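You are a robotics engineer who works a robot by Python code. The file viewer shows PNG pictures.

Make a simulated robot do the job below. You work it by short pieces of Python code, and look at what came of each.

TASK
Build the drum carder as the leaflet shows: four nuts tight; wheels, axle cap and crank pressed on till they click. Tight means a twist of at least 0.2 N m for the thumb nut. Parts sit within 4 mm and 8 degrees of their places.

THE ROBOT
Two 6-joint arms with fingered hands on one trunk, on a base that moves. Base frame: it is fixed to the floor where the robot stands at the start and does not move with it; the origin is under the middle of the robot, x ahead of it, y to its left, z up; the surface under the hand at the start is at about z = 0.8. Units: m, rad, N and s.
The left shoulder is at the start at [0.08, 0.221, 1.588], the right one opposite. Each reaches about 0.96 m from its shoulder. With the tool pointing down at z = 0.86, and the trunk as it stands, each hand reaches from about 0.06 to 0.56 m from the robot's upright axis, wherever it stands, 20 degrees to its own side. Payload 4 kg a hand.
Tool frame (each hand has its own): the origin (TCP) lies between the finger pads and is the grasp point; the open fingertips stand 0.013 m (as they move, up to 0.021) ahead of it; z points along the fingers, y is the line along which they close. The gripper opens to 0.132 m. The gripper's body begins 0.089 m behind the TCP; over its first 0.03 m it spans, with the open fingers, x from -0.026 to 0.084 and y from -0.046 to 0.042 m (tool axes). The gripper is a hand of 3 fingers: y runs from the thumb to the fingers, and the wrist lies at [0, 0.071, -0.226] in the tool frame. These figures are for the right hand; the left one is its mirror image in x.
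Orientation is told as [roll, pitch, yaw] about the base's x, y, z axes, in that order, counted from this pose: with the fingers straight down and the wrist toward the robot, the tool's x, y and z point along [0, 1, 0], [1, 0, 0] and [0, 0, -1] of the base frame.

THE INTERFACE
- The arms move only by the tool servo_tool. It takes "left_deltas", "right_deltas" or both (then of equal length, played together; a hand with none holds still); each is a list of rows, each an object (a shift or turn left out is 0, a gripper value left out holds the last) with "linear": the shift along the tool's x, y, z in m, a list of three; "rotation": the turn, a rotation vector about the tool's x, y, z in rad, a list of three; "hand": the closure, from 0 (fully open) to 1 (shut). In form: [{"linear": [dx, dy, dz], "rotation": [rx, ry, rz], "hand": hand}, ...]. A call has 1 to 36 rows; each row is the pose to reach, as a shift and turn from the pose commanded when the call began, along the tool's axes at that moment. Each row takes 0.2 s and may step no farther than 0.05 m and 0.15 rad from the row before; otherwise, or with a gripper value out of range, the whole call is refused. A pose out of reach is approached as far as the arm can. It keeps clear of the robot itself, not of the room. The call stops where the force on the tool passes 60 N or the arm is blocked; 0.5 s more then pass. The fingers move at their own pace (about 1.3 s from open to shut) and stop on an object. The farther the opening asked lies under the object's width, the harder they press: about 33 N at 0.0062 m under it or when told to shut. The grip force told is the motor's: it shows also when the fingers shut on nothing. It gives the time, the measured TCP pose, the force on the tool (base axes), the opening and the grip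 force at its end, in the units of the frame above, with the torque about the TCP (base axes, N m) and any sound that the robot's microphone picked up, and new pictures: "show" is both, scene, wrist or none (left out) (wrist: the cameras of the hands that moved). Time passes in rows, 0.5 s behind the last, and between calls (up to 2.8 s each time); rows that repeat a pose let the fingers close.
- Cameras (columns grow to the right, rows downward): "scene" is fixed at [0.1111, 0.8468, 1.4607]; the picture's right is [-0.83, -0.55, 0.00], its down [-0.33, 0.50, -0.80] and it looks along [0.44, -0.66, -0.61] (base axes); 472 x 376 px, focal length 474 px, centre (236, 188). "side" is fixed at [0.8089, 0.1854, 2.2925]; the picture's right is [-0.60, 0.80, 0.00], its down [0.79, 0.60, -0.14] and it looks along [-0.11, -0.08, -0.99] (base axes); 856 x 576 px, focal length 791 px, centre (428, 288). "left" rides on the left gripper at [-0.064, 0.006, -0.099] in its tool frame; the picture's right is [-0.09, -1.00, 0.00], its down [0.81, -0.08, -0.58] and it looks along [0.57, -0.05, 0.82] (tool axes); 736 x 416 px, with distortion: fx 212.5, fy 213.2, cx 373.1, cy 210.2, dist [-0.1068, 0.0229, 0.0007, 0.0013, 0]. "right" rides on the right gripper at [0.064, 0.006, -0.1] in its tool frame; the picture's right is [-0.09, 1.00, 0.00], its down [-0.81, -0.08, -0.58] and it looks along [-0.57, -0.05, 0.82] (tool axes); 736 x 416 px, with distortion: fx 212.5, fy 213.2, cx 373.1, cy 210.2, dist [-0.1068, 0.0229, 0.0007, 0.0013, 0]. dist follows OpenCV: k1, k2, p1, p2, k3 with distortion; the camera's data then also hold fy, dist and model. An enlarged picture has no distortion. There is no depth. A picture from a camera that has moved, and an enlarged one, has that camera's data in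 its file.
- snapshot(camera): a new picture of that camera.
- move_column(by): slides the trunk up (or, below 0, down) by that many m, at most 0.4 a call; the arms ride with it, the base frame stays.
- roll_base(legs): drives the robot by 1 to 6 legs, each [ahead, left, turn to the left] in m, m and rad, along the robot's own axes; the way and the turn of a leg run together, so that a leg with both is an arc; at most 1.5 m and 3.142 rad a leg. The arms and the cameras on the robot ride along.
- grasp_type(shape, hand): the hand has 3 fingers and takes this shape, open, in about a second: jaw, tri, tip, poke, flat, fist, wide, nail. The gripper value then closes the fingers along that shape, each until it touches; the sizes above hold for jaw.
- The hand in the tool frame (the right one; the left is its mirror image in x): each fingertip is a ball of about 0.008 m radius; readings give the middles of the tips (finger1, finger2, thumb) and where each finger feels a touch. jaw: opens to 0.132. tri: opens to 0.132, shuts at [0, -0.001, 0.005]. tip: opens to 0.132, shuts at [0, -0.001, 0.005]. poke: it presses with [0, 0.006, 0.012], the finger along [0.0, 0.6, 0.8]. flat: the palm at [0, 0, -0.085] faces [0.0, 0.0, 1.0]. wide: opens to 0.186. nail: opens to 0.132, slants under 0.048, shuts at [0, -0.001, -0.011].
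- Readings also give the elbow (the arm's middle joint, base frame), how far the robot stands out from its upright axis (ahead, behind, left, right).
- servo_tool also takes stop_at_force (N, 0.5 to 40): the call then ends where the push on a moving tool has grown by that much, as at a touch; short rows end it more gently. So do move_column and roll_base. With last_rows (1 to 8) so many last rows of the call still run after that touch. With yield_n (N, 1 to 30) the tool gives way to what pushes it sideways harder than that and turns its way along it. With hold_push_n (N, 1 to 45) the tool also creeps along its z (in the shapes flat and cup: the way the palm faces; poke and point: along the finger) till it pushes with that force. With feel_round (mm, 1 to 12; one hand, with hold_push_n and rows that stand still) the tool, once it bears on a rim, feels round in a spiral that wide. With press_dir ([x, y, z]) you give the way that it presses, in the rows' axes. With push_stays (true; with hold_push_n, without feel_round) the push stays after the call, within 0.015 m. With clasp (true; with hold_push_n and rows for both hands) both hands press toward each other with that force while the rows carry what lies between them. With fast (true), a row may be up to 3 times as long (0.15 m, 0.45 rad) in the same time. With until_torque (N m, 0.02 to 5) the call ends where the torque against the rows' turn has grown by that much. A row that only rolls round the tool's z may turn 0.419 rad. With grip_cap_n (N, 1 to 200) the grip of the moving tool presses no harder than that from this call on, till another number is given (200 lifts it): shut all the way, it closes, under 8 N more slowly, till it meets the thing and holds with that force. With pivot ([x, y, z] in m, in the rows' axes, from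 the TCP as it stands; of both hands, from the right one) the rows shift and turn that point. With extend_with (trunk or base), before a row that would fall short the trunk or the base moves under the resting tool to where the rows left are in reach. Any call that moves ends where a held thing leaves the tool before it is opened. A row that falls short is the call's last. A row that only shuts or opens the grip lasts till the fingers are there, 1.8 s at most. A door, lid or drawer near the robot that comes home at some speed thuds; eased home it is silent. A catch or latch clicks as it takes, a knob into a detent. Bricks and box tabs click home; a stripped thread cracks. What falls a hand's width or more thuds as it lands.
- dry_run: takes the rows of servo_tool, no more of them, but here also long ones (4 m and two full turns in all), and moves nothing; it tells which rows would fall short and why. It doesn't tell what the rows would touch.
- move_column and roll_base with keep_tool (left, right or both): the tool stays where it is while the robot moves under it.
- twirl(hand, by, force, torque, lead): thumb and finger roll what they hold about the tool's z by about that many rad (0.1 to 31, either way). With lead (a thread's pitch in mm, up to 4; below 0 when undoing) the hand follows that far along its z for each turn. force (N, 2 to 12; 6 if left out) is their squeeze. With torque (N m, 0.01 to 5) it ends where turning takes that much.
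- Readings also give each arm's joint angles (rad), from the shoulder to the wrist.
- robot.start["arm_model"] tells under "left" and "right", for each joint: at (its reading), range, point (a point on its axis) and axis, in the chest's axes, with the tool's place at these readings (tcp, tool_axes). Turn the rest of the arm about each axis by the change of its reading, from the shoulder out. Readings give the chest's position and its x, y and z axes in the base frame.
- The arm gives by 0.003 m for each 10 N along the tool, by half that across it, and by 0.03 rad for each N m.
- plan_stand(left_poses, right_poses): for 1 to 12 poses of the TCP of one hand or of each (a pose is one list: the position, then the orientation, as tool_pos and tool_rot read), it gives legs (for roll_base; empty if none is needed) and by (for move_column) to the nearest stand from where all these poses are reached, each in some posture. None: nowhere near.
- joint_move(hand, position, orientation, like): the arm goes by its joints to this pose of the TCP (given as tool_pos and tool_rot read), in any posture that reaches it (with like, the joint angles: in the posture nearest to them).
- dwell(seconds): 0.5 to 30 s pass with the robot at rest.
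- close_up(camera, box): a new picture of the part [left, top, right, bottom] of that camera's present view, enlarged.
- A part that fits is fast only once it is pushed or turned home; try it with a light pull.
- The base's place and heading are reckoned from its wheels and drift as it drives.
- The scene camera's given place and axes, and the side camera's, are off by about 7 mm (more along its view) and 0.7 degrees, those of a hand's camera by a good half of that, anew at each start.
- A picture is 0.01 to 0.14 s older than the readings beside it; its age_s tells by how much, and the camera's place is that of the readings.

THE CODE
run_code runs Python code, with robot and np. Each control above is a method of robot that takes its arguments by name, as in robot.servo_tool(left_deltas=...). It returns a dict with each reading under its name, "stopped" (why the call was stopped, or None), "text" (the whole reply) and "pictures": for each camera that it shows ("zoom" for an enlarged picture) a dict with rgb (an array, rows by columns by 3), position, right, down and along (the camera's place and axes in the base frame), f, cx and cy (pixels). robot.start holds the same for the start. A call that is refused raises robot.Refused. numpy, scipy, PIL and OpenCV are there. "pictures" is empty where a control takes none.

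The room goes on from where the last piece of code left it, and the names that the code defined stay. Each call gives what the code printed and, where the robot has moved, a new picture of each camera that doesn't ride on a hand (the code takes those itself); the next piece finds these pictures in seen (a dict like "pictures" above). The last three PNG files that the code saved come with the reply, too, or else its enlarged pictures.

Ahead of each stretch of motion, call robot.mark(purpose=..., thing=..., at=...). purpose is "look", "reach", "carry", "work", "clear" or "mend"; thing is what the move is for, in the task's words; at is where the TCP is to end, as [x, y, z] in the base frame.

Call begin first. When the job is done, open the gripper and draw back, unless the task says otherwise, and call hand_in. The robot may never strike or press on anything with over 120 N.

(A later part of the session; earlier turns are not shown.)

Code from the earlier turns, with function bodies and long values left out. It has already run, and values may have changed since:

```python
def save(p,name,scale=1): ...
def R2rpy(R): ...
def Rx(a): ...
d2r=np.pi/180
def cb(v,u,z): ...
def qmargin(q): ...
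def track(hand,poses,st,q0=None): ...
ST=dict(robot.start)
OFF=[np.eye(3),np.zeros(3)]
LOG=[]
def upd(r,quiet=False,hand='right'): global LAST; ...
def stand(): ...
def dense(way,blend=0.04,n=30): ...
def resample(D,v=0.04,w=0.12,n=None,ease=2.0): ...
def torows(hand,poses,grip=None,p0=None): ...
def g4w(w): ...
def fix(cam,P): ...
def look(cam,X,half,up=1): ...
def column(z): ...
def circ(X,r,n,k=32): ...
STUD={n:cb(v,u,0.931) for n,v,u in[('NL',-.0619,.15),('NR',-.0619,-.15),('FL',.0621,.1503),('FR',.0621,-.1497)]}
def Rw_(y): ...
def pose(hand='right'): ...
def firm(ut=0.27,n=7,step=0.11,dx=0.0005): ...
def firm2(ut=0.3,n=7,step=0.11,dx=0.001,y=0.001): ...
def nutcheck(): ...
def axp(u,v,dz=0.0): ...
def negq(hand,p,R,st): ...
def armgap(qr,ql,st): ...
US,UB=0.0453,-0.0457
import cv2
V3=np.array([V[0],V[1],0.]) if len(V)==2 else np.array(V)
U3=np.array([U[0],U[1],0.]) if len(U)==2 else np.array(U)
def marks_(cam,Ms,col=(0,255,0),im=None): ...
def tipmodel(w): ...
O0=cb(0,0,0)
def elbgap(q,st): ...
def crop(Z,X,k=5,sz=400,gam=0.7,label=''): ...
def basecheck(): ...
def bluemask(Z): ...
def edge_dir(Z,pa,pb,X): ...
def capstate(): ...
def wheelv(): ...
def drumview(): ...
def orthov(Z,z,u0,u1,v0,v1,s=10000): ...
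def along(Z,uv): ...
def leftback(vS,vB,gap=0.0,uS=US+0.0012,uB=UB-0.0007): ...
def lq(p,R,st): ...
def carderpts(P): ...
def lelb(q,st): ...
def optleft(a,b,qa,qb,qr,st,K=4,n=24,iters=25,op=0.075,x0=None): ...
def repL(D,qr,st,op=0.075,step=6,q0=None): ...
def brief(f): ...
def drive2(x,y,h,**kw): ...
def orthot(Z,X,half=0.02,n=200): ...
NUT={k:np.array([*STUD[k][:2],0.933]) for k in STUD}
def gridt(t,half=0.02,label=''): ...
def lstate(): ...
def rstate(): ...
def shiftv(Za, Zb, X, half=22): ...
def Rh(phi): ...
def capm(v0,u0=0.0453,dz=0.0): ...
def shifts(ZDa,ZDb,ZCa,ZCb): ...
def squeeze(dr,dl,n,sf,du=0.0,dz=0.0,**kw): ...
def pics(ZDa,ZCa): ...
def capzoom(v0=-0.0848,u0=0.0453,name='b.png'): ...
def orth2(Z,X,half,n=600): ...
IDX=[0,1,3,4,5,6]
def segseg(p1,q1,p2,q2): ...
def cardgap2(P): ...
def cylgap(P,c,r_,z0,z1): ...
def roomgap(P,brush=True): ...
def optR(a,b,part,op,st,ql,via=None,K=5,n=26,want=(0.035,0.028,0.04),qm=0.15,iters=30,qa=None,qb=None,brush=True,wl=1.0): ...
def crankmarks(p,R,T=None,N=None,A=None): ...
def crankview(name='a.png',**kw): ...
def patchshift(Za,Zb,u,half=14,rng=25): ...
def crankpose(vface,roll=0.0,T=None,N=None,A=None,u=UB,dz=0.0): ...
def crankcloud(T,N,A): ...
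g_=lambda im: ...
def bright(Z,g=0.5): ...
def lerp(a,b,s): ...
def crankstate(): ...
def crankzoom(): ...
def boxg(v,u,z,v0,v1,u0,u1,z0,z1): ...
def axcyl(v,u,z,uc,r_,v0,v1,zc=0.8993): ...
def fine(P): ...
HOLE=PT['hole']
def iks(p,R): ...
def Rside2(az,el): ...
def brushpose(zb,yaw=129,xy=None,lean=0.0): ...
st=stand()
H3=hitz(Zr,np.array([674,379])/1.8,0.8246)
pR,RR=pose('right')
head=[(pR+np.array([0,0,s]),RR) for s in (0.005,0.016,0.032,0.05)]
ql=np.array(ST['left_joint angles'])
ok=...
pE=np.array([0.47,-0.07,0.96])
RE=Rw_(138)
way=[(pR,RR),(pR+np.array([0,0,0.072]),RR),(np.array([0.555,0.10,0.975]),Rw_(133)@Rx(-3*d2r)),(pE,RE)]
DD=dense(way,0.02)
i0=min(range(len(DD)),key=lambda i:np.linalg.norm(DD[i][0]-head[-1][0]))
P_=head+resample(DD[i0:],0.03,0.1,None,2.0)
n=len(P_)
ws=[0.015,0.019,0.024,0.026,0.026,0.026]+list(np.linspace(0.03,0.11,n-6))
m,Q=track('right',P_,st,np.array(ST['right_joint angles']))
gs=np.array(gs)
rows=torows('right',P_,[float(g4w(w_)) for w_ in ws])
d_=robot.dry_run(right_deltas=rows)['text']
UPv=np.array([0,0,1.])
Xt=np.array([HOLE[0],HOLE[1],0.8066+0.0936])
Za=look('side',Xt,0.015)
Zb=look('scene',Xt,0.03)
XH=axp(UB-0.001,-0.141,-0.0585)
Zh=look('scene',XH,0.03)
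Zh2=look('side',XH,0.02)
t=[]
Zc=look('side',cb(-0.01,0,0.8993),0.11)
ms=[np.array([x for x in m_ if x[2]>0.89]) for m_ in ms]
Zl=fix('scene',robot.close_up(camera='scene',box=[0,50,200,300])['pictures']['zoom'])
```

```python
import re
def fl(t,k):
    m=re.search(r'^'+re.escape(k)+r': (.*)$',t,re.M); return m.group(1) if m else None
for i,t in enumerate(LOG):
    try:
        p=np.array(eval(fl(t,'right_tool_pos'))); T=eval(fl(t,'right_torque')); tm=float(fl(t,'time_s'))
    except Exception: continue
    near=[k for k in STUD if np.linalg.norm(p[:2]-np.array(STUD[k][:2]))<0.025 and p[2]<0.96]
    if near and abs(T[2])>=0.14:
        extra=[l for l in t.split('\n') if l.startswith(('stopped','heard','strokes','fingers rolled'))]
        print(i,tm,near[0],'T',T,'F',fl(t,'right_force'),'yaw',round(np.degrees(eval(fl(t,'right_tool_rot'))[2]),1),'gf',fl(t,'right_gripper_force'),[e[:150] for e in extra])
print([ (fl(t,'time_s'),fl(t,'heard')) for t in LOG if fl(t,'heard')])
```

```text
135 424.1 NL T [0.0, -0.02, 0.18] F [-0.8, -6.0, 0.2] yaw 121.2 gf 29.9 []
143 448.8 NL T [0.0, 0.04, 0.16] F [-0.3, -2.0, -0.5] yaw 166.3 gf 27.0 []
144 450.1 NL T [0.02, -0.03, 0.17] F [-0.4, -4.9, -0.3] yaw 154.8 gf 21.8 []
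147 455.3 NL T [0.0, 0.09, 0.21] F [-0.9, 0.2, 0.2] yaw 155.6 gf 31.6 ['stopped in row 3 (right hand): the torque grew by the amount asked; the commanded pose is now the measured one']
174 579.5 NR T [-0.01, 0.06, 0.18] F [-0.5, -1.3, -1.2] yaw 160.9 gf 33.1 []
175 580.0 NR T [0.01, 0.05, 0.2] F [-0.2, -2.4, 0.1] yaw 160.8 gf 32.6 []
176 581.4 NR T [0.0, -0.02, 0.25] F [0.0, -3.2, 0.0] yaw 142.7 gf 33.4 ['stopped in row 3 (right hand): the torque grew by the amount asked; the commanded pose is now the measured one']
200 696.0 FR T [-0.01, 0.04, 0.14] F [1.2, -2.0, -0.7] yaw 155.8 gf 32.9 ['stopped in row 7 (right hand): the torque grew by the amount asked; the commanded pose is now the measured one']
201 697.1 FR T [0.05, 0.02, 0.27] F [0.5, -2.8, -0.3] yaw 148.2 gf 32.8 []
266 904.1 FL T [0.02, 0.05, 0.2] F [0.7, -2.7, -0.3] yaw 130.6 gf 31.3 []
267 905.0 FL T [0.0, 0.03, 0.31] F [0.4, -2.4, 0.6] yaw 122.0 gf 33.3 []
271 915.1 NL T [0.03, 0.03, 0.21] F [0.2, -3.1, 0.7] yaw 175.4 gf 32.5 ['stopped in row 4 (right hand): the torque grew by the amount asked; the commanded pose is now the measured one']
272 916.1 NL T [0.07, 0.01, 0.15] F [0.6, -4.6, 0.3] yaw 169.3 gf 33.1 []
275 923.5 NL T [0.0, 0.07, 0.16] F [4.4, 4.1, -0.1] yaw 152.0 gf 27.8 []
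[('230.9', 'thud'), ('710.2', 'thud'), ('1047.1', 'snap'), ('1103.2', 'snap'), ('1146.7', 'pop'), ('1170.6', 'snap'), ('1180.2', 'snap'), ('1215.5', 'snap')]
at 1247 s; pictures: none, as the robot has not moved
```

```python
def row(i):
    t=LOG[i]
    try:
        p=np.array(eval(fl(t,'right_tool_pos'))); T=eval(fl(t,'right_torque')); F=eval(fl(t,'right_force')); rot=np.degrees(eval(fl(t,'right_tool_rot')))
    except Exception: print(i,t[:100]); return
    ex=[l[:70] for l in t.split('\n') if l.startswith(('stopped','heard','strokes','fingers rolled'))]
    print(i,fl(t,'time_s'),p.round(4),rot.round(1),'T',T,'F',F,'w',fl(t,'right_grip_width'),'gf',fl(t,'right_gripper_force'),fl(t,'right_shape'),fl(t,'right_touch'),ex)
for i in list(range(140,150))+[None]+list(range(172,178))+[None]+list(range(199,203))+[None]+list(range(264,282)):
    if i is None: print()
    else: row(i)
for f in (firm,firm2,nutcheck): brief(f)
```

```text
0.02, 0.02, -0.01] F [1.6, 0.4, -1.3] w 0.0202 gf 22.8 tip [[0.0093, 0.0131, 0.0048], [-0.0079, 0.0124, 0.0041], [-0.0004, -0.0097, 0.0028]] []
200 696.0 [0.6485 0.1975 0.933 ] [0.000e+00 1.000e-01 1.558e+02] T [-0.01, 0.04, 0.14] F [1.2, -2.0, -0.7] w 0.0195 gf 32.9 tip [[0.0084, 0.012, 0.0044], [-0.0075, 0.013, 0.0053], [0.0005, -0.0108, 0.0033]] ['stopped in row 7 (right hand): the torque grew by the amount asked; th']
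201 697.1 [0.6475 0.1975 0.9323] [  0.4   0.3 148.2] T [0.05, 0.02, 0.27] F [0.5, -2.8, -0.3] w 0.0196 gf 32.8 tip [[0.0074, 0.0109, 0.0041], [-0.0088, 0.0126, 0.0056], [-0.0007, -0.0113, 0.0028]] []
202 699.2 [0.6476 0.1987 0.9316] [  0.5   0.2 147.8] T [0.01, -0.01, 0.02] F [-0.2, -0.1, -0.5] w 0.0372 gf 0.0 tip None []

264 901.4 [0.6313 0.4982 0.9333] [ 1.000e-01 -6.000e-01  1.591e+02] T [0.04, 0.06, 0.02] F [0.4, 0.2, -0.4] w 0.0191 gf 31.9 tip [[0.0079, 0.0114, 0.0057], [-0.0086, 0.0112, 0.0053], [-0.0003, -0.0106, 0.0032]] []
265 903.0 [0.631  0.4983 0.9333] [  0.3  -0.5 138.1] T [0.05, 0.03, 0.12] F [1.8, -0.1, 0.1] w 0.0189 gf 31.9 tip [[0.0088, 0.0124, 0.0049], [-0.008, 0.0115, 0.0045], [0.0006, -0.0113, 0.0029]] ['stopped in row 4 (right hand): the torque grew by the amount asked; th']
266 904.1 [0.631  0.4978 0.9332] [  0.3  -0.3 130.6] T [0.02, 0.05, 0.2] F [0.7, -2.7, -0.3] w 0.019 gf 31.3 tip [[0.008, 0.0122, 0.0049], [-0.008, 0.0121, 0.0043], [-0.0006, -0.0115, 0.0024]] []
267 905.0 [0.6308 0.4977 0.9331] [  0.   -0.2 122. ] T [0.0, 0.03, 0.31] F [0.4, -2.4, 0.6] w 0.0189 gf 33.3 tip [[0.0091, 0.0104, 0.0039], [-0.0075, 0.0114, 0.0037], [0.0008, -0.0106, 0.0025]] []
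268 909.3 [0.5081 0.4936 0.9509] [-1.000e-01 -3.000e-01 -1.666e+02] T [0.03, 0.0, 0.0] F [-0.4, -0.2, -0.2] w 0.0352 gf 0.0 tip None []
269 910.9 [0.5079 0.4939 0.9319] [-1.000e-01  1.000e-01 -1.656e+02] T [0.03, -0.01, -0.01] F [0.2, -0.3, -0.1] w 0.0352 gf 0.1 tip None []
270 913.7 [0.5091 0.493  0.9337] [ 0.000e+00 -1.000e-01 -1.658e+02] T [-0.05, 0.05, 0.0] F [0.9, 0.0, 0.4] w 0.0194 gf 32.7 tip [[0.0083, 0.0135, 0.005], [-0.0086, 0.0135, 0.0043], [0.0, -0.01, 0.0035]] []
271 915.1 [0.5075 0.4909 0.9363] [  0.   -0.2 175.4] T [0.03, 0.03, 0.21] F [0.2, -3.1, 0.7] w 0.0193 gf 32.5 tip [[0.0081, 0.0119, 0.0032], [-0.0088, 0.0144, 0.0044], [0.0002, -0.0099, 0.0034]] ['stopped in row 4 (right hand): the torque grew by the amount asked; th']
272 916.1 [0.5092 0.4876 0.9347] [ 1.000e-01 -2.000e-01  1.693e+02] T [0.07, 0.01, 0.15] F [0.6, -4.6, 0.3] w 0.0195 gf 33.1 tip [[0.0076, 0.0105, 0.0039], [-0.0091, 0.0142, 0.005], [-0.0012, -0.01, 0.0029]] []
273 919.4 [0.5092 0.4932 0.9345] [-1.000e-01  5.000e-01 -1.639e+02] T [0.03, 0.02, -0.03] F [0.4, 0.2, -0.6] w 0.0336 gf 0.1 tip None []
274 921.0 [0.5071 0.4951 0.9329] [-1.000e-01  5.000e-01 -1.639e+02] T [-0.02, 0.05, 0.0] F [-0.2, 2.2, 0.3] w 0.021 gf 32.9 tip [[0.0095, 0.0135, 0.004], [-0.0085, 0.0104, 0.0038], [0.0011, -0.0113, 0.0032]] []
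275 923.5 [0.5079 0.4963 0.9335] [ -0.3   0.2 152. ] T [0.0, 0.07, 0.16] F [4.4, 4.1, -0.1] w 0.0179 gf 27.8 tip [[0.0097, 0.0165, 0.0046], [-0.0055, 0.0051, 0.0003], [0.0023, -0.0077, 0.0007]] []
276 925.5 [0.507  0.4938 0.9324] [-2.000e-01  1.000e-01  1.519e+02] T [-0.05, -0.01, 0.01] F [-0.1, -0.5, -0.1] w 0.0394 gf 0.0 tip None []
277 931.5 [ 0.6614 -0.1096  0.9277] [2.000e-01 1.000e-01 1.075e+02] T [0.02, 0.0, 0.0] F [0.2, -0.6, 0.0] w 0.1319 gf 0.0 tip None []
278 933.7 [ 0.6615 -0.2517  0.9285] [  0.   -0.2 107.4] T [-0.01, -0.02, -0.01] F [-0.5, 0.2, 0.7] w 0.1319 gf 0.0 tip None []
279 934.7 [ 0.6618 -0.2526  0.8964] [  0.   -0.2 107.4] T [0.03, 0.03, 0.0] F [0.0, -0.5, -0.2] w 0.1319 gf 0.1 tip None []
280 935.6 [ 0.6613 -0.2528  0.8964] [  0.   -0.2 107.4] T [0.01, 0.04, 0.01] F [-0.7, -0.1, -0.5] w 0.1847 gf 0.0 wide None []
281 937.7 [ 0.6599 -0.2537  0.86  ] [  0.   -0.2 107.4] T [0.02, 0.0, 0.0] F [0.4, 0.6, -1.2] w 0.1537 gf 0.0 wide None []
firm (ut=0.27, n=7, step=0.11, dx=0.0005) 
   pose + NULL call0 unpack_sequence =>p, R; nutoff + NULL call0 unpack_sequence =>o, t; p 2 [] 0.9313 - =>zt; float + NULL o 0 [] 0.0022 zt - 0.62 * + 0.0002 + dx - call1 float + NULL o 1 [] 0.0018 - call1 float + NULL zt 0.0018 - call1 build_list =>d; print + NULL 'shift' np .round + NULL|self d 4 call2 call2 np .linalg .norm + NULL|self d call1 0.006 bool(>) pop_jump_if_false:to L1 RuntimeError + NULL 'far' call1 raise_varargs d g4w + NULL 0.03 call1 ('linear', 'hand') build_const_key_map build_list 2 * d g4w + NULL 0.013 call1 ('linear', 'hand') build_const_key_map build_list 2 * + =>rows; upd + NULL robot .servo_tool + NULL|self rows 200 ('right_deltas', 'grip_cap_n') call_kw call1 pose + NULL call0 unpack_sequence =>p, R; p, R no @ + =>X; ptile + NULL 'right' X, R 0.018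 'shut' call5 =>tB; upd + NULL robot .servo_tool + NULL|self range + NULL n call1 get_iter i build_list get_iter for_iter:to L3 =>i; 'rotation' 0 0 step, i 1 + * build_list build_map list_append jump_backward:to L2 end_for =>i; build_list (0, 0.002, 0) list_extend ut ('right_deltas', 'pivot', 'until_torque' call_kw call1 =>r; print + NULL ST 'right_fingertips' [] call1 pose + NULL call0 unpack_sequence =>p, R; p, R no @ + =>X; ptile + NULL 'right' X, R 0.018 'turned' call5 =>tC; big + NULL tB, tC build_list call1 r return_value =>i; reraise
firm2 (ut=0.3, n=7, step=0.11, dx=0.001, y=0.001) 
   pose + NULL call0 unpack_sequence =>p, R; nutoff + NULL call0 unpack_sequence =>o, t; p 2 [] 0.9313 - =>zt; float + NULL o 0 [] 0.0022 zt - 0.62 * + 0.0002 + dx - call1 float + NULL o 1 [] y - call1 float + NULL zt 0.0018 - call1 build_list =>d; print + NULL 'shift' np .round + NULL|self d 4 call2 call2 np .linalg .norm + NULL|self d call1 0.006 bool(>) pop_jump_if_false:to L1 RuntimeError + NULL 'far' call1 raise_varargs d g4w + NULL 0.03 call1 ('linear', 'hand') build_const_key_map build_list 2 * d g4w + NULL 0.013 call1 ('linear', 'hand') build_const_key_map build_list 2 * + =>rows; upd + NULL robot .servo_tool + NULL|self rows 200 ('right_deltas', 'grip_cap_n') call_kw call1 print + NULL ST 'right_fingertips' [] call1 pose + NULL call0 unpack_sequence =>p, R; p, R no @ + =>X; ptile + NULL 'right' X, R 0.018 'shut' call5 =>tB; upd + NULL robot .servo_tool + NULL|self range + NULL n call1 get_iter i build_list get_iter for_iter:to L3 =>i; 0 0 step, i 1 + * build_list -0.0002 i 1 + * 0 0 build_list ('rotation', 'linear') build_const_key_map list_append jump_backward:to L2 end_for =>i; build_list (0, 0.0015, 0) list_extend ut ('right_deltas', 'pivot', 'until_torque' call_kw call1 =>r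; print + NULL ST 'right_fingertips' [] call1 pose + NULL call0 unpack_sequence =>p, R; p, R no @ + =>X; ptile + NULL 'right' X, R 0.018 'turned' call5 =>tC; big + NULL tB tC build_list call1 r return_value =>i; reraise
nutcheck () 
   build_list =>ts; ('NL', 'NR', 'FL', 'FR') get_iter for_iter:to L2 =>k; np .array + NULL|self build_list STUD k [] None 2 binary_slice list_extend 0.933 list_append call1 =>X, ts; .append + NULL|self tile + NULL 'side' X 0.02 k ring + NULL X 0.013 call2 ring + NULL X 0.004 call2 build_list ('label', 'marks') call_kw call1 jump_backward:to L1 end_for ('NL', 'NR', 'FL', 'FR') get_iter for_iter:to L4 =>k; np .array + NULL|self build_list STUD k [] None 2 binary_slice list_extend 0.933 list_append call1 =>X, ts; .append + NULL|self tile + NULL 'scene' X 0.02 'v' k ring + NULL X 0.013 call2 ring + NULL X 0.004 call2 build_list ('e1', 'label', 'marks') call_kw call1 jump_backward:to L3 end_for np .vstack + NULL|self np .hstack + NULL|self ts None 4 binary_slice get_iter t build_list get_iter for_iter:to L6 =>t, t; 'im' [] list_append jump_backward:to L5 end_for =>t; call1 np .hstack + NULL|self ts 4 None binary_slice get_iter t build_list get_iter for_iter:to L8 =>t, t; 'im' [] list_append jump_backward:to L7 end_for =>t; call1 build_list call1 =>S; save + NULL cv2 .resize + NULL|self S None 1.5 1.5 cv2 .INTER_CUBIC ('fx', 'fy', 'interpolation') call_kw 'b.png' call2 return_const:None =>t; reraise =>t; reraise
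at 1247 s; pictures: none, as the robot has not moved
```

```python
for i in list(range(131,149))+[173,174,175,176]: row(i)
Tz=[eval(fl(t,'left_torque'))[2] for t in LOG[:250] if fl(t,'left_torque')]; print('idle torque noise',np.std(Tz).round(4),np.mean(Tz).round(4))
print([l for l in LOG[271].split('\n') if l.startswith('stopped')])
st=stand(); qr=np.array(ST['right_joint angles'])
def fine_noNL(P):
    d=P-O0; v=d@V3; u=d@U3; z=P[:,2]
    return np.minimum.reduce([boxg(v,u,z,-0.070,-0.055,-0.166,0.166,0.8,0.9167),boxg(v,u,z,0.055,0.071,-0.166,0.166,0.8,0.917),axcyl(v,u,z,US,0.026,-0.053,0.053),axcyl(v,u,z,0.0465,0.069,-0.087,-0.069)])
def wheelonly(P):
    d=P-O0; return axcyl(d@V3,d@U3,P[:,2],0.0465,0.069,-0.087,-0.069)
for yaw in range(-60,-240,-15):
    R_=Rw_(yaw); p_=NUT['NL']-R_@np.array([0,0.002,0]); p_[2]=0.9325
    q=negq('left',p_,R_,st); o=[]
    for w_ in (0.02,0.034):
        TM=tipmodel(w_)*np.array([-1,1,1,1]); o.append(round(float((wheelonly(p_+TM[:,:3]@R_.T)-TM[:,3]).min())*1e3,1))
    print(yaw,o,None if q is None else (q[0][IDX].round(2),round(q[1],2),round(lelb(q[0],st),3),armgap(qr,q[0],st)))
```

```text
131 398.0 [0.5065 0.4916 0.9351] [ -0.2   0.3 121.4] T [0.04, -0.01, 0.08] F [1.2, -2.7, 0.7] w 0.0182 gf 7.5 tip [[0.0077, 0.0125, 0.005], [-0.0082, 0.0111, 0.0047], [0.0004, -0.0125, 0.004]] []
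132 404.2 [0.505  0.4907 0.9335] [  0.3   0.2 121.1] T [-0.01, 0.06, 0.1] F [-1.4, -2.5, -0.4] w 0.0185 gf 7.5 tip [[0.0072, 0.0109, 0.0054], [-0.0076, 0.0112, 0.0051], [-0.0016, -0.0123, 0.0037]] []
133 410.0 [0.5075 0.4913 0.9351] [1.000e-01 0.000e+00 1.213e+02] T [0.04, 0.03, 0.13] F [1.5, -0.4, 0.4] w 0.0191 gf 7.9 tip [[0.0084, 0.0119, 0.0047], [-0.0088, 0.0104, 0.0037], [0.0006, -0.0114, 0.0038]] []
134 415.8 [0.5062 0.4916 0.9347] [1.00e-01 2.00e-01 1.21e+02] T [-0.02, 0.0, 0.12] F [0.2, -1.9, 0.0] w 0.018 gf 8.7 tip [[0.0089, 0.0124, 0.0046], [-0.0081, 0.012, 0.0043], [-0.0002, -0.0108, 0.0037]] []
135 424.1 [0.5063 0.4892 0.9333] [ 1.000e-01 -1.000e-01  1.212e+02] T [0.0, -0.02, 0.18] F [-0.8, -6.0, 0.2] w 0.0177 gf 29.9 tip [[0.0069, 0.009, 0.0042], [-0.0095, 0.0127, 0.0047], [-0.0014, -0.0115, 0.0029]] []
136 428.2 [0.508  0.4936 0.9365] [   0.     0.2 -177. ] T [-0.04, 0.0, -0.01] F [0.0, -2.6, 1.5] w 0.0246 gf 0.0 tip [[0.0078, 0.0109, 0.004], -, [-0.0005, -0.0134, 0.0026]] []
137 429.3 [0.5079 0.4929 0.9334] [   0.     0.2 -176.9] T [-0.01, 0.07, -0.02] F [-1.0, 1.9, -0.1] w 0.0188 gf 22.9 tip [[0.0096, 0.012, 0.0046], [-0.0072, 0.0101, 0.0051], [0.0007, -0.012, 0.0035]] []
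138 438.3 [0.5105 0.4946 0.9352] [ -0.5  -0.2 128.1] T [-0.01, 0.02, 0.13] F [5.3, 6.7, 0.1] w 0.0176 gf 32.8 tip [[0.0113, 0.0156, 0.0044], -, [0.004, -0.008, 0.0021]] []
139 441.9 [0.5096 0.4962 0.934 ] [-5.000e-01 -1.000e-01  1.281e+02] T [0.02, 0.01, 0.0] F [0.4, 0.8, 0.4] w 0.0394 gf 0.0 tip None []
140 444.4 [0.501  0.4884 0.9355] [6.000e-01 1.000e-01 1.774e+02] T [0.01, 0.01, -0.02] F [-0.2, 0.0, 0.1] w 0.0371 gf 0.2 tip None []
141 445.7 [0.503  0.4918 0.9341] [5.000e-01 1.000e-01 1.774e+02] T [0.04, 0.01, -0.04] F [-0.3, 0.1, 0.4] w 0.0301 gf 0.2 tip None []
142 446.9 [0.5037 0.4913 0.9335] [ 6.000e-01 -1.000e-01  1.773e+02] T [-0.03, 0.03, 0.01] F [1.4, 0.2, -0.6] w 0.0197 gf 27.6 tip [[0.0097, 0.0131, 0.0034], [-0.0081, 0.0118, 0.0038], [-0.0002, -0.0104, 0.003]] []
143 448.8 [0.506  0.4913 0.9332] [  0.2   0.2 166.3] T [0.0, 0.04, 0.16] F [-0.3, -2.0, -0.5] w 0.0194 gf 27.0 tip [[0.0077, 0.0119, 0.0037], [-0.0084, 0.0124, 0.0044], [0.0006, -0.0103, 0.0029]] []
144 450.1 [0.5058 0.4887 0.9338] [ 4.000e-01 -1.000e-01  1.548e+02] T [0.02, -0.03, 0.17] F [-0.4, -4.9, -0.3] w 0.0183 gf 21.8 tip [[0.007, 0.011, 0.0038], [-0.0086, 0.0133, 0.0049], [-0.0015, -0.0106, 0.0029]] []
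145 452.4 [0.5066 0.4941 0.9359] [5.000e-01 1.000e-01 1.705e+02] T [0.06, -0.01, -0.02] F [0.7, 0.0, 1.1] w 0.0299 gf 0.0 tip None []
146 453.9 [0.5076 0.4934 0.9322] [5.000e-01 1.000e-01 1.705e+02] T [0.03, 0.04, 0.01] F [-0.4, 0.1, 0.3] w 0.0198 gf 22.6 tip [[0.007, 0.0131, 0.0046], [-0.0086, 0.0115, 0.0049], [0.001, -0.0113, 0.0036]] []
147 455.3 [0.5061 0.4922 0.9332] [ 4.000e-01 -1.000e-01  1.556e+02] T [0.0, 0.09, 0.21] F [-0.9, 0.2, 0.2] w 0.0195 gf 31.6 tip [[0.0094, 0.0118, 0.0051], [-0.008, 0.0109, 0.0039], [0.0011, -0.0109, 0.0026]] ['stopped in row 3 (right hand): the torque grew by the amount asked; th']
148 456.4 [0.5076 0.492  0.9339] [  0.2   0.  151.7] T [0.04, 0.11, 0.08] F [-1.0, -0.2, -0.1] w 0.0195 gf 31.7 tip [[0.0085, 0.0124, 0.0055], [-0.0076, 0.0112, 0.0041], [-0.0003, -0.011, 0.0025]] ['stopped in row 2 (right hand): the torque grew by the amount asked; th']
173 577.3 [0.5257 0.1943 0.9327] [   0.2   -0.4 -170.8] T [0.03, 0.07, 0.0] F [0.3, 0.6, 0.0] w 0.0201 gf 32.7 tip [[0.0078, 0.0129, 0.0044], [-0.0083, 0.0127, 0.0045], [-0.0003, -0.0108, 0.002]] []
174 579.5 [0.5248 0.1923 0.9345] [ 3.000e-01 -1.000e-01  1.609e+02] T [-0.01, 0.06, 0.18] F [-0.5, -1.3, -1.2] w 0.02 gf 33.1 tip [[0.0079, 0.0119, 0.0038], [-0.0093, 0.0125, 0.005], [0.0003, -0.0097, 0.0037]] []
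175 580.0 [0.5248 0.1924 0.9348] [ 3.000e-01 -1.000e-01  1.608e+02] T [0.01, 0.05, 0.2] F [-0.2, -2.4, 0.1] w 0.02 gf 32.6 tip [[0.0081, 0.0114, 0.0035], [-0.0092, 0.0132, 0.0059], [0.0002, -0.0098, 0.0031]] []
176 581.4 [0.5248 0.1894 0.9333] [  0.3  -0.3 142.7] T [0.0, -0.02, 0.25] F [0.0, -3.2, 0.0] w 0.0198 gf 33.4 tip [[0.0073, 0.0114, 0.0042], [-0.0087, 0.0128, 0.0048], [-0.0005, -0.0102, 0.0029]] ['stopped in row 3 (right hand): the torque grew by the amount asked; th']
idle torque noise 0.0208 -0.0003
['stopped in row 4 (right hand): the torque grew by the amount asked; the commanded pose is now the measured one']
-60 [3.6, 4.3] (array([-0.06,  0.26,  1.53, -0.72, -1.88, -1.55]), np.float64(0.12), 0.212, (0.267, 'wrist', 'elbow'))
-75 [-4.6, -6.2] (array([-0.06,  0.22,  1.6 , -0.71, -1.73, -1.76]), np.float64(0.27), 0.196, (0.272, 'wrist', 'elbow'))
-90 [-2.7, -8.9] (array([-0.06,  0.17,  1.66, -0.66, -1.58, -1.97]), np.float64(0.43), 0.181, (0.278, 'wrist', 'elbow'))
-105 [-2.2, -6.0] (array([-0.04,  0.13,  1.71, -0.57, -1.43, -2.2 ]), np.float64(0.57), 0.168, (0.285, 'wrist', 'elbow'))
-120 [-3.9, -9.0] (array([-0.01,  0.09,  1.76, -0.44, -1.3 , -2.45]), np.float64(0.55), 0.157, (0.291, 'wrist', 'fore'))
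-135 [-0.2, -4.2] (array([ 0.03,  0.07,  1.78, -0.27, -1.21, -2.74]), np.float64(0.27), 0.151, (0.297, 'wrist', 'elbow'))
-150 [6.1, 6.3] (array([ 0.07,  0.06,  1.8 , -0.06, -1.16, -3.05]), np.float64(-0.05), 0.148, (0.301, 'wrist', 'elbow'))
-165 [15.2, 14.5] (array([ 0.12,  0.06,  1.79,  0.15, -1.17,  2.92]), np.float64(0.09), 0.15, (0.302, 'upper', 'upper'))
-180 [20.3, 20.8] (array([ 0.16,  0.08,  1.77,  0.34, -1.24,  2.61]), np.float64(0.39), 0.157, (0.302, 'upper', 'upper'))
-195 [24.9, 27.2] (array([ 0.19,  0.11,  1.74,  0.5 , -1.36,  2.34]), np.float64(0.65), 0.168, (0.302, 'upper', 'upper'))
-210 [28.6, 30.1] (array([ 0.22,  0.14,  1.69,  0.61, -1.49,  2.1 ]), np.float64(0.51), 0.182, (0.302, 'upper', 'upper'))
-225 [23.5, 23.3] (array([ 0.23,  0.19,  1.63,  0.68, -1.64,  1.88]), np.float64(0.36), 0.198, (0.302, 'upper', 'upper'))
at 1247 s; pictures: none, as the robot has not moved
```

```python
for h in (1.47,1.52,1.56,1.58):
    s2_=(st[0],st[1],st[2],h); o=[]
    for yaw in (-20,-30,-40,-50,-60):
        R_=Rw_(yaw); p_=NUT['NL']-R_@np.array([0,0.002,0]); oo=[]
        for z in (0.9325,0.96):
            p_[2]=z; q=negq('left',p_,R_,s2_); oo.append(None if q is None else round(float(q[1]),2))
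        o.append((yaw,oo))
    print(h,o)
for yaw in (-20,-30,-40,-50,-55,-60,-65):
    R_=Rw_(yaw); p_=NUT['NL']-R_@np.array([0,0.002,0]); p_[2]=0.9325; o=[]
    for w_ in (0.02,0.034):
        TM=tipmodel(w_)*np.array([-1,1,1,1]); P=p_+TM[:,:3]@R_.T
        o.append((round(float((wheelonly(P)-TM[:,3]).min())*1e3,1),round(float((fine_noNL(P)-TM[:,3]).min())*1e3,1)))
    print(yaw,o)
Zs=look('scene',NUT['NL']-np.array([0,0,0.007]),0.02)
ms=[circ(np.array([*NUT['NL'][:2],z]),0.013,UPv,28) for z in (0.933,0.923)]
k=14000*((NUT['NL']-Zs['position'])@Zs['along'])/Zs['f']
save(marks_(crop(Zs,NUT['NL']-np.array([0,0,0.007]),k,600,0.7),ms),'a.png',1.2)
```

```text
1.47 [(-20, [-0.23, -0.29]), (-30, [-0.15, -0.21]), (-40, [-0.07, -0.12]), (-50, [0.03, -0.03]), (-60, [0.12, 0.07])]
1.52 [(-20, [-0.1, -0.17]), (-30, [-0.03, -0.1]), (-40, [0.05, -0.02]), (-50, [0.14, 0.08]), (-60, [0.23, 0.17])]
1.56 [(-20, [0.01, -0.07]), (-30, [0.08, 0.0]), (-40, [0.15, 0.08]), (-50, [0.23, 0.17]), (-60, [0.33, 0.26])]
1.58 [(-20, [0.07, -0.01]), (-30, [0.13, 0.05]), (-40, [0.2, 0.13]), (-50, [0.29, 0.22]), (-60, [0.38, 0.31])]
-20 [(19.5, 1.0), (22.0, 6.1)]
-30 [(16.5, 0.8), (17.6, 2.4)]
-40 [(13.6, 0.8), (13.3, 0.8)]
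-50 [(9.8, 0.8), (9.4, 0.8)]
-55 [(6.9, 0.8), (7.3, 0.8)]
-60 [(3.6, 0.8), (4.3, 0.8)]
-65 [(0.3, 0.3), (1.6, 0.8)]
at 1247 s; pictures: a.png
```

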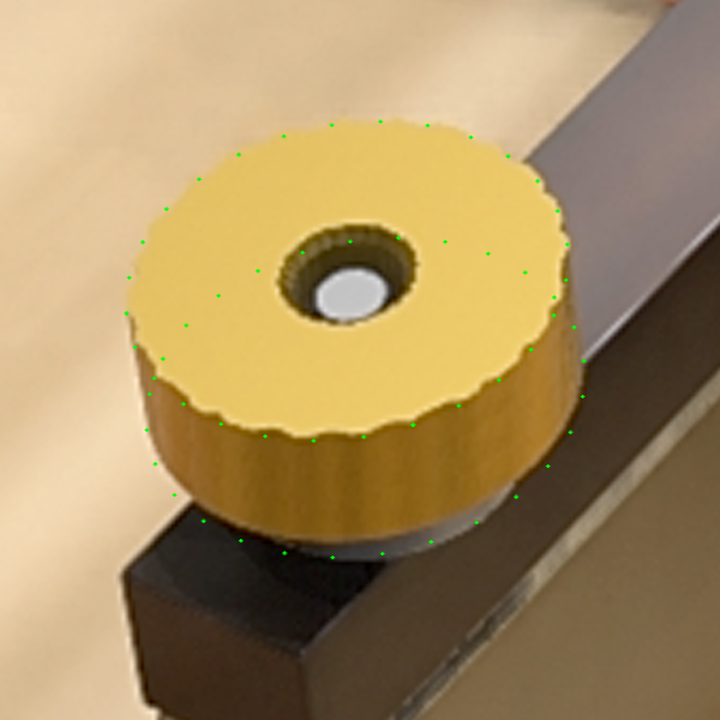

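```python
RN=Rw_(-27); pN=NUT['NL']-RN@np.array([0,0.0018,0]); pN[2]=0.9325
robot.mark(purpose='reach',thing='thumb nut',at=[float(x) for x in pN])
column(1.575); st=stand(); pL,RL=pose('left'); qr=np.array(ST['right_joint angles']); print(pL,st)
way=[(pL,RL),(np.array([0.43,0.495,0.995]),Rw_(-52)),(pN+np.array([0,0,0.04]),Rw_(-34)),(pN+np.array([0,0,0.02]),Rw_(-30))]
P_=resample(dense(way,0.025),0.03,0.11,None,2.0); n=len(P_)
m,Q=track('left',P_,st,np.array(ST['left_joint angles'])); print(n,m)
ws=np.linspace(0.074,0.036,n); gs=[]
for i,(p,R) in enumerate(P_):
    TM=tipmodel(ws[i])*np.array([-1,1,1,1]); P=p+TM[:,:3]@R.T
    gs.append((float((fine(P)-TM[:,3]).min()),armgap(qr,Q[i],st)[0],lelb(Q[i],st),qmargin(Q[i])))
print(np.round(gs,3))
rows=torows('left',P_,[float(g4w(w_)) for w_ in ws]); d_=robot.dry_run(left_deltas=rows)['text']; print(d_[:200])
if d_.startswith('every row') and min(g[0] for g in gs)>0.004:
    upd(robot.servo_tool(left_deltas=rows),hand='left'); lstate()
    pL,RL=pose('left')
    Za=look('left',NUT['NL'],0.04); Zb=look('scene',NUT['NL']+np.array([0,0,0.012]),0.05)
    ms=[circ(NUT['NL'],0.013,UPv,28)]+[circ(pL+RL@np.array(b),0.008,UPv,16) for b in ST['left_fingertips']]
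    save(np.hstack([marks_(Za,ms),cv2.resize(marks_(Zb,ms),(522,416))]),'a.png',1.3)
```

```text
t 1248.7 stopped None | pos [ 0.4684 -0.0705  1.0635] rpy [ -0.38  -0.21 137.82] F [0.0, -0.6, 0.1] T [-0.01, 0.02, 0.0] w 0.1107 gf 0.0 q [-0.115, -0.456, 0.0, 2.337, -0.641, -1.585, -2.039]
chest [0.0802, 0.0598, 1.575]
[0.2688931  0.45468452 1.02630628] (np.float64(0.08189853743585071), np.float64(0.06396916989208522), np.float64(0.3628933324273231), 1.575)
13 0.04226874177495632
[[0.2   0.285 0.016 0.337]
 [0.179 0.281 0.024 0.385]
 [0.152 0.279 0.038 0.456]
 [0.124 0.28  0.056 0.383]
 [0.098 0.284 0.077 0.311]
 [0.073 0.29  0.099 0.245]
 [0.053 0.291 0.123 0.186]
 [0.04  0.291 0.149 0.134]
 [0.03  0.283 0.174 0.091]
 [0.025 0.274 0.201 0.059]
 [0.026 0.266 0.228 0.042]
 [0.017 0.263 0.243 0.052]
 [0.011 0.263 0.246 0.062]]
every row is in reach
left fingertips at the last pose, as now bent (base frame): [[0.541, 0.459, 0.948], [0.552, 0.481, 0.948], [0.467, 0.518, 0.949]]
t 1252.5 stopped None | pos [0.4977 0.5005 0.9521] rpy [  0.16   0.24 -30.03] F [0.3, -0.3, 1.0] T [-0.01, 0.01, 0.01] w 0.0361 gf 0.1 q [-0.021, 0.374, 0.0, 1.131, -0.557, -1.944, -0.948]
   > left joints allow a turn about the tool's z of: [1.92, -0.175]
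  L thumb [-0.0861  0.1652  0.9481] finger [-0.0488  0.1253  0.9469] F(v,u,z) [ 0.3 -0.3  1. ] T(v,u,z) [-0.01  0.01  0.01]
at 1253 s; pictures: scene, side, a.png
```

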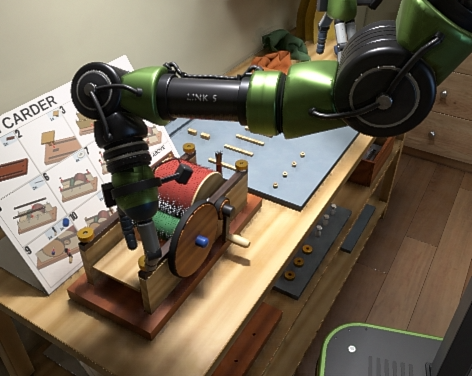

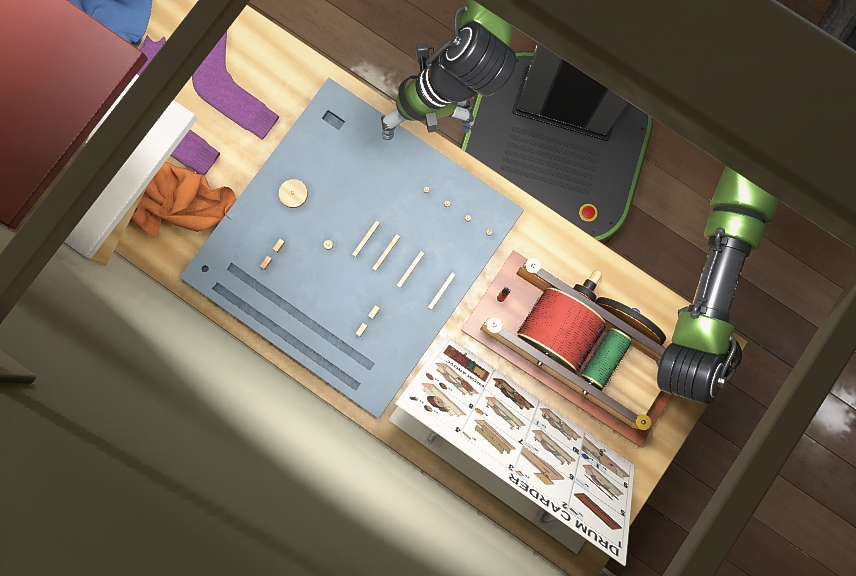

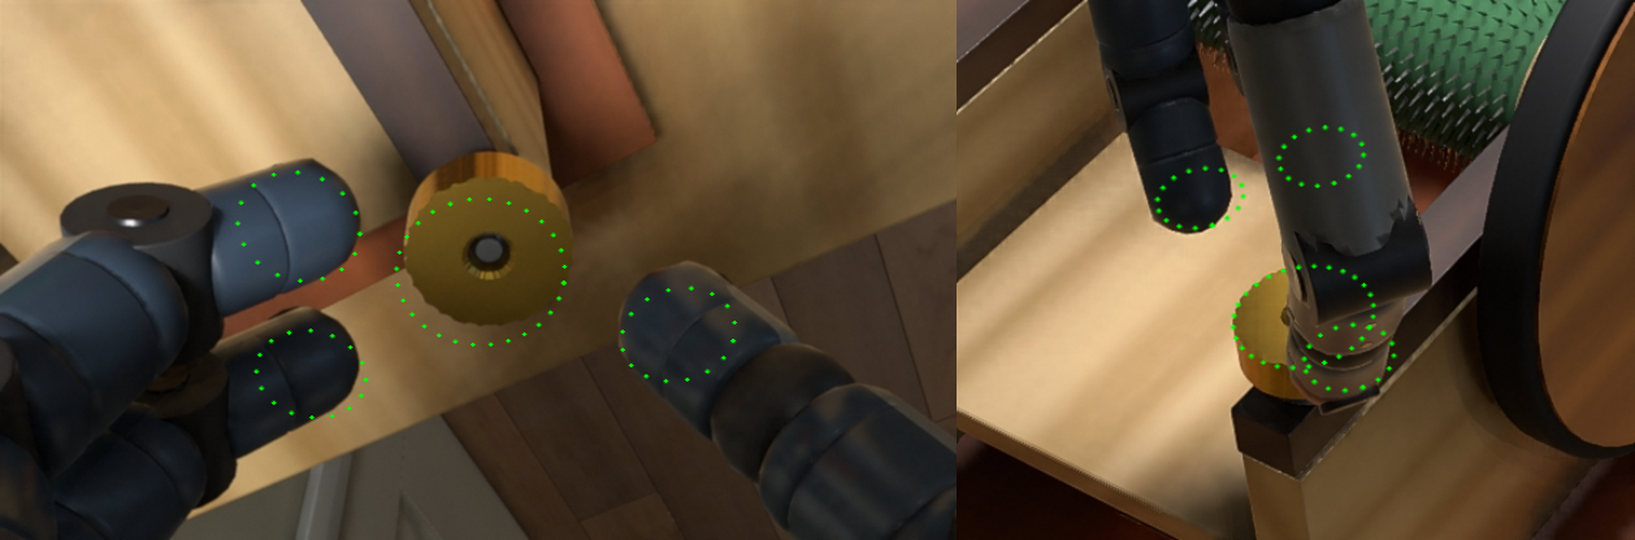

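```python
pN2=pN+RN@np.array([-0.0015,-0.0009,0]); pN2[2]=0.9328
rows=torows('left',[(np.array([*(pL+(pN2-pL)*min(1,s*1.6))[:2],pL[2]+(pN2[2]-pL[2])*s]),lerp((pL,RL),(pN2,RN),s)[1]) for s in (0.15,0.4,0.65,0.82,0.93,1,1)],[float(g4w(0.033))]*7)
upd(robot.servo_tool(left_deltas=rows,stop_at_force=3),hand='left'); lstate(); pL,RL=pose('left'); print('err',((pL-pN2)*1e3).round(1),ST['left_fingertips'])
def nlview(name='a.png'):
    pL,RL=pose('left')
    Za=look('left',NUT['NL'],0.028); Zb=look('scene',NUT['NL']+np.array([0,0,0.0]),0.036)
    ms=[circ(NUT['NL'],0.013,UPv,28)]+[circ(pL+RL@np.array(b),0.008,np.array(Za['position'])-pL,16) for b in ST['left_fingertips']]
    ms2=[circ(NUT['NL'],0.013,UPv,28)]+[circ(pL+RL@np.array(b),0.008,np.array(Zb['position'])-pL,16) for b in ST['left_fingertips']]
    save(np.hstack([marks_(bright(Za,0.7),ms),cv2.resize(marks_(bright(Zb,0.7),ms2),(522,416))]),name,1.3); return Za,Zb
ZNa,ZNb=nlview()
```

```text
t 1254.1 stopped None | pos [0.4967 0.5002 0.9329] rpy [ -0.4   -0.25 -27.13] F [-0.4, -1.5, -0.2] T [-0.01, -0.01, 0.01] w 0.0333 gf 0.0 q [-0.01, 0.389, 0.0, 1.052, -0.515, -1.913, -0.88]
   > left joints allow a turn about the tool's z of: [2.094, -0.349]
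  L thumb [-0.086   0.1626  0.9289] finger [-0.0498  0.1257  0.9282] F(v,u,z) [-0.5 -1.5 -0.2] T(v,u,z) [-0.01 -0.01  0.01] 
err [ 0.6 -0.8  0.1] [[-0.0127, 0.0252, 0.0049], [0.012, 0.024, 0.0055], [0.0, -0.0249, 0.0039]]
at 1254 s; pictures: scene, side, a.png
```

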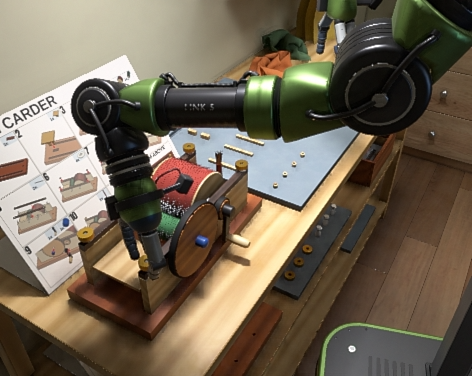

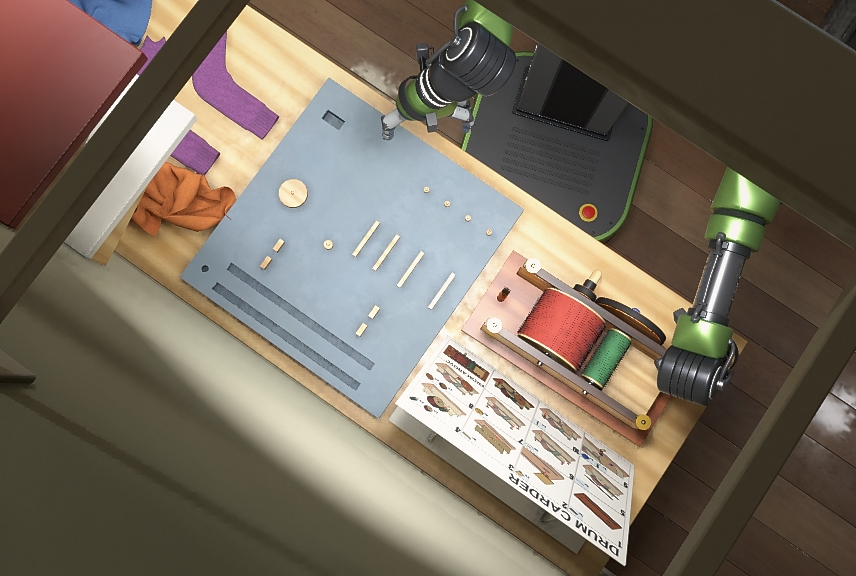

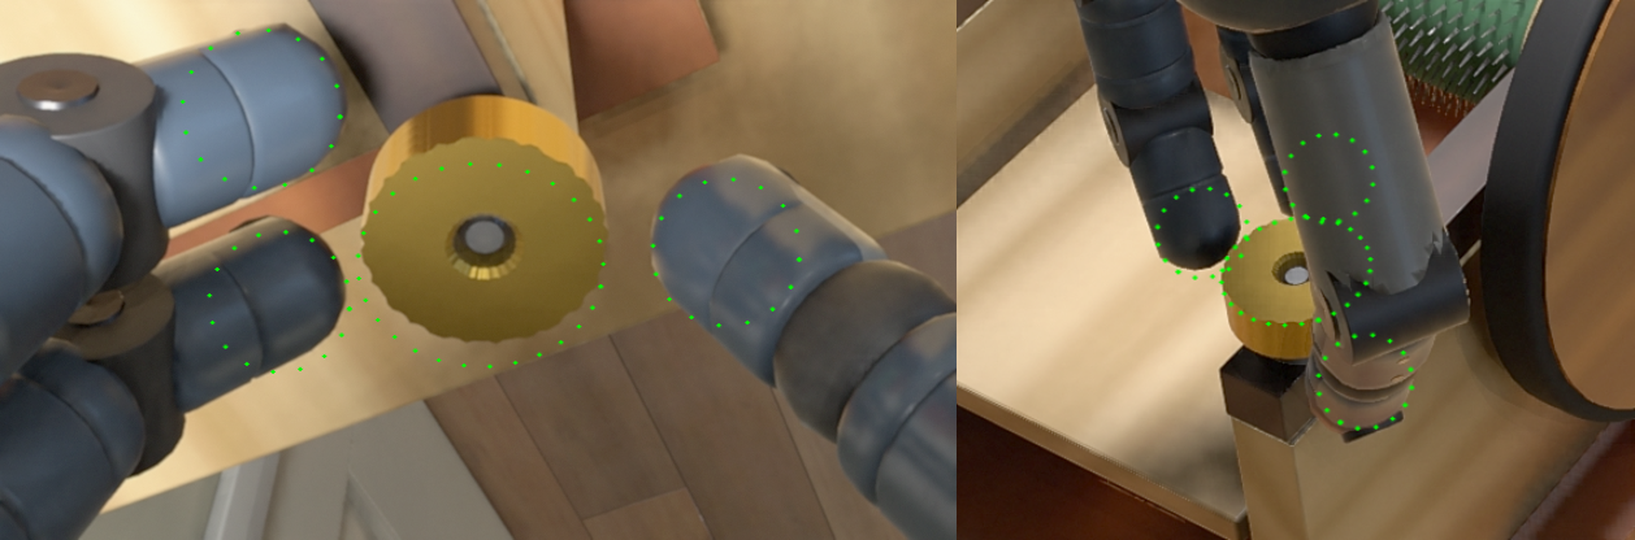

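```python
d=[0.0011,0.0,0.0009]
rows=[{'linear':d,'hand':float(g4w(0.03))}]*2+[{'linear':d,'hand':float(g4w(0.02))},{'linear':d,'hand':1.0},{'linear':d,'hand':1.0}]
upd(robot.servo_tool(left_deltas=rows,grip_cap_n=200),hand='left')
def nlstate():
    p,R=pose('left'); F=R.T@OFF[0]@np.array(ST['left_force']); T=R.T@OFF[0]@np.array(ST['left_torque'])
    print('  yaw %.1f z %.4f'%(np.degrees(R2rpy(R))[2],p[2]),'Ftool',F.round(1),'Tz',ST['left_torque'][2],'nut(model) in tool',(R.T@(NUT['NL']-p)*1e3).round(1),'\n  tips',ST['left_fingertips'],'\n  touch',fl(LAST['text'],'left_touch'),'heard',fl(LAST['text'],'heard'))
nlstate(); ZNa,ZNb=nlview()
```

```text
t 1256.3 stopped None | pos [0.4985 0.5006 0.9314] rpy [ -0.4   -0.47 -27.16] F [-0.6, 1.9, 0.4] T [-0.03, -0.09, -0.06] w 0.0227 gf 32.5 q [-0.007, 0.391, 0.0, 1.047, -0.513, -1.906, -0.88]
   > left_touch: [[-0.0087, 0.0125, 0.0042], [0.0078, 0.0116, 0.004], [0.0006, -0.0113, 0.0019]]
   > left joints allow a turn about the tool's z of: [2.094, -0.349]
  yaw -27.2 z 0.9314 Ftool [ 1.4 -1.4 -0.4] Tz -0.06 nut(model) in tool [ 0.7  0.3 -1.6] 
  tips [[-0.0127, 0.017, 0.0045], [0.0117, 0.0153, 0.005], [-0.0005, -0.0161, 0.0021]] 
  touch [[-0.0087, 0.0125, 0.0042], [0.0078, 0.0116, 0.004], [0.0006, -0.0113, 0.0019]] heard None
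at 1256 s; pictures: scene, side, a.png
```

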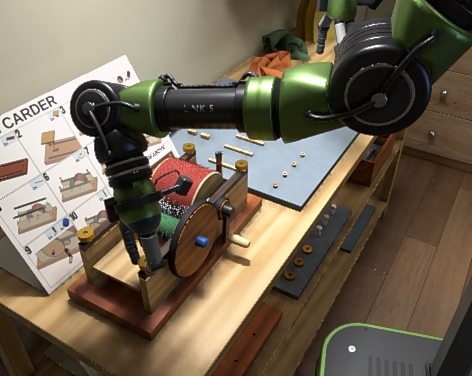

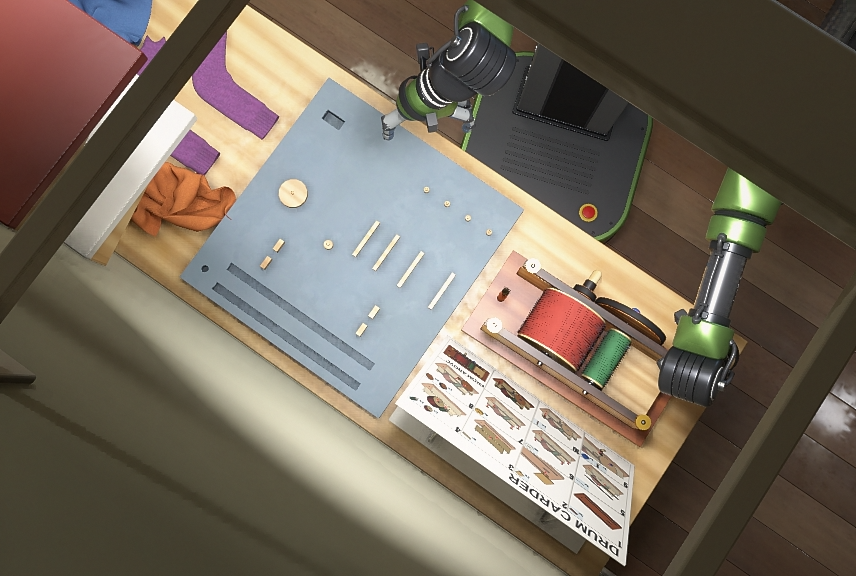

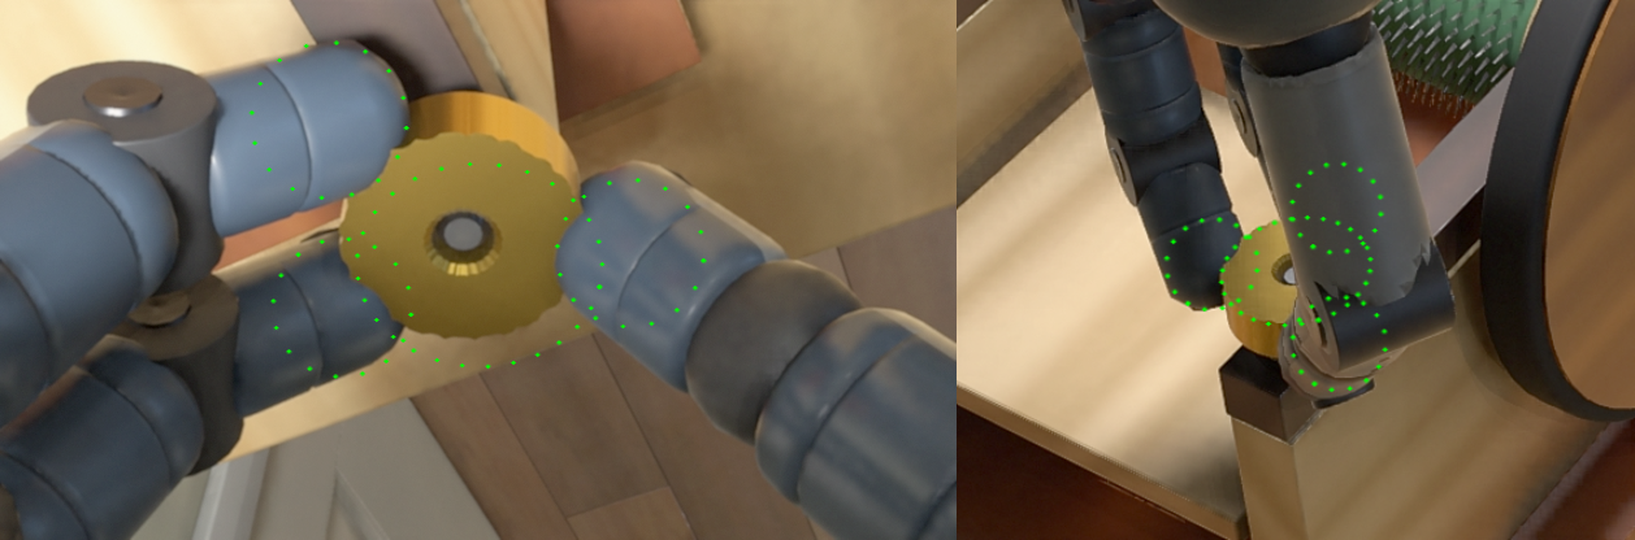

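```python
robot.mark(purpose='work',thing='thumb nut',at=[float(x) for x in pose('left')[0]])
def lturn(ang,n,lin=(0,0,0),ut=0.38,piv=(-0.001,0.002,0)):
    rows=[{'rotation':[0,0,float(ang*(i+1)/n)],'linear':[float(x*(i+1)/n) for x in lin]} for i in range(n)]
    upd(robot.servo_tool(left_deltas=rows,pivot=list(piv),until_torque=ut),hand='left'); nlstate()
def knurl(Z):
    # angle phase of the nut's scalloped rim, seen by the scene camera
    return orthot(Z,NUT['NL'],0.016,320)
K0=knurl(look('scene',NUT['NL'],0.02)); KL0=knurl(look('left',NUT['NL'],0.025))
lturn(0.245,4,lin=(0.0003,-0.0003,0.0003))
ZNa,ZNb=nlview()
K1=knurl(look('scene',NUT['NL'],0.02)); KL1=knurl(look('left',NUT['NL'],0.025)); save(np.hstack([K0,K1,KL0,KL1]),'b.png',1.2)
```

```text
t 1257.6 stopped None | pos [0.4984 0.5032 0.9316] rpy [ -0.45  -0.32 -40.75] F [1.5, 1.3, -0.1] T [-0.04, -0.02, 0.15] w 0.0224 gf 33.0 q [-0.026, 0.353, 0.0, 1.103, -0.6, -1.808, -1.084]
   > left_touch: [[-0.0095, 0.0136, 0.0048], [0.0083, 0.0114, 0.0035], [-0.001, -0.0105, 0.0014]]
   > left joints allow a turn about the tool's z of: [1.745, -0.524]
  yaw -40.8 z 0.9316 Ftool [2.  0.3 0.1] Tz 0.15 nut(model) in tool [-1.2  1.9 -1.4] 
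  tips [[-0.0127, 0.017, 0.0045], [0.0111, 0.0131, 0.0049], [-0.0005, -0.0161, 0.0021]] 
  touch [[-0.0095, 0.0136, 0.0048], [0.0083, 0.0114, 0.0035], [-0.001, -0.0105, 0.0014]] heard None
at 1258 s; pictures: scene, side, a.png, b.png
```

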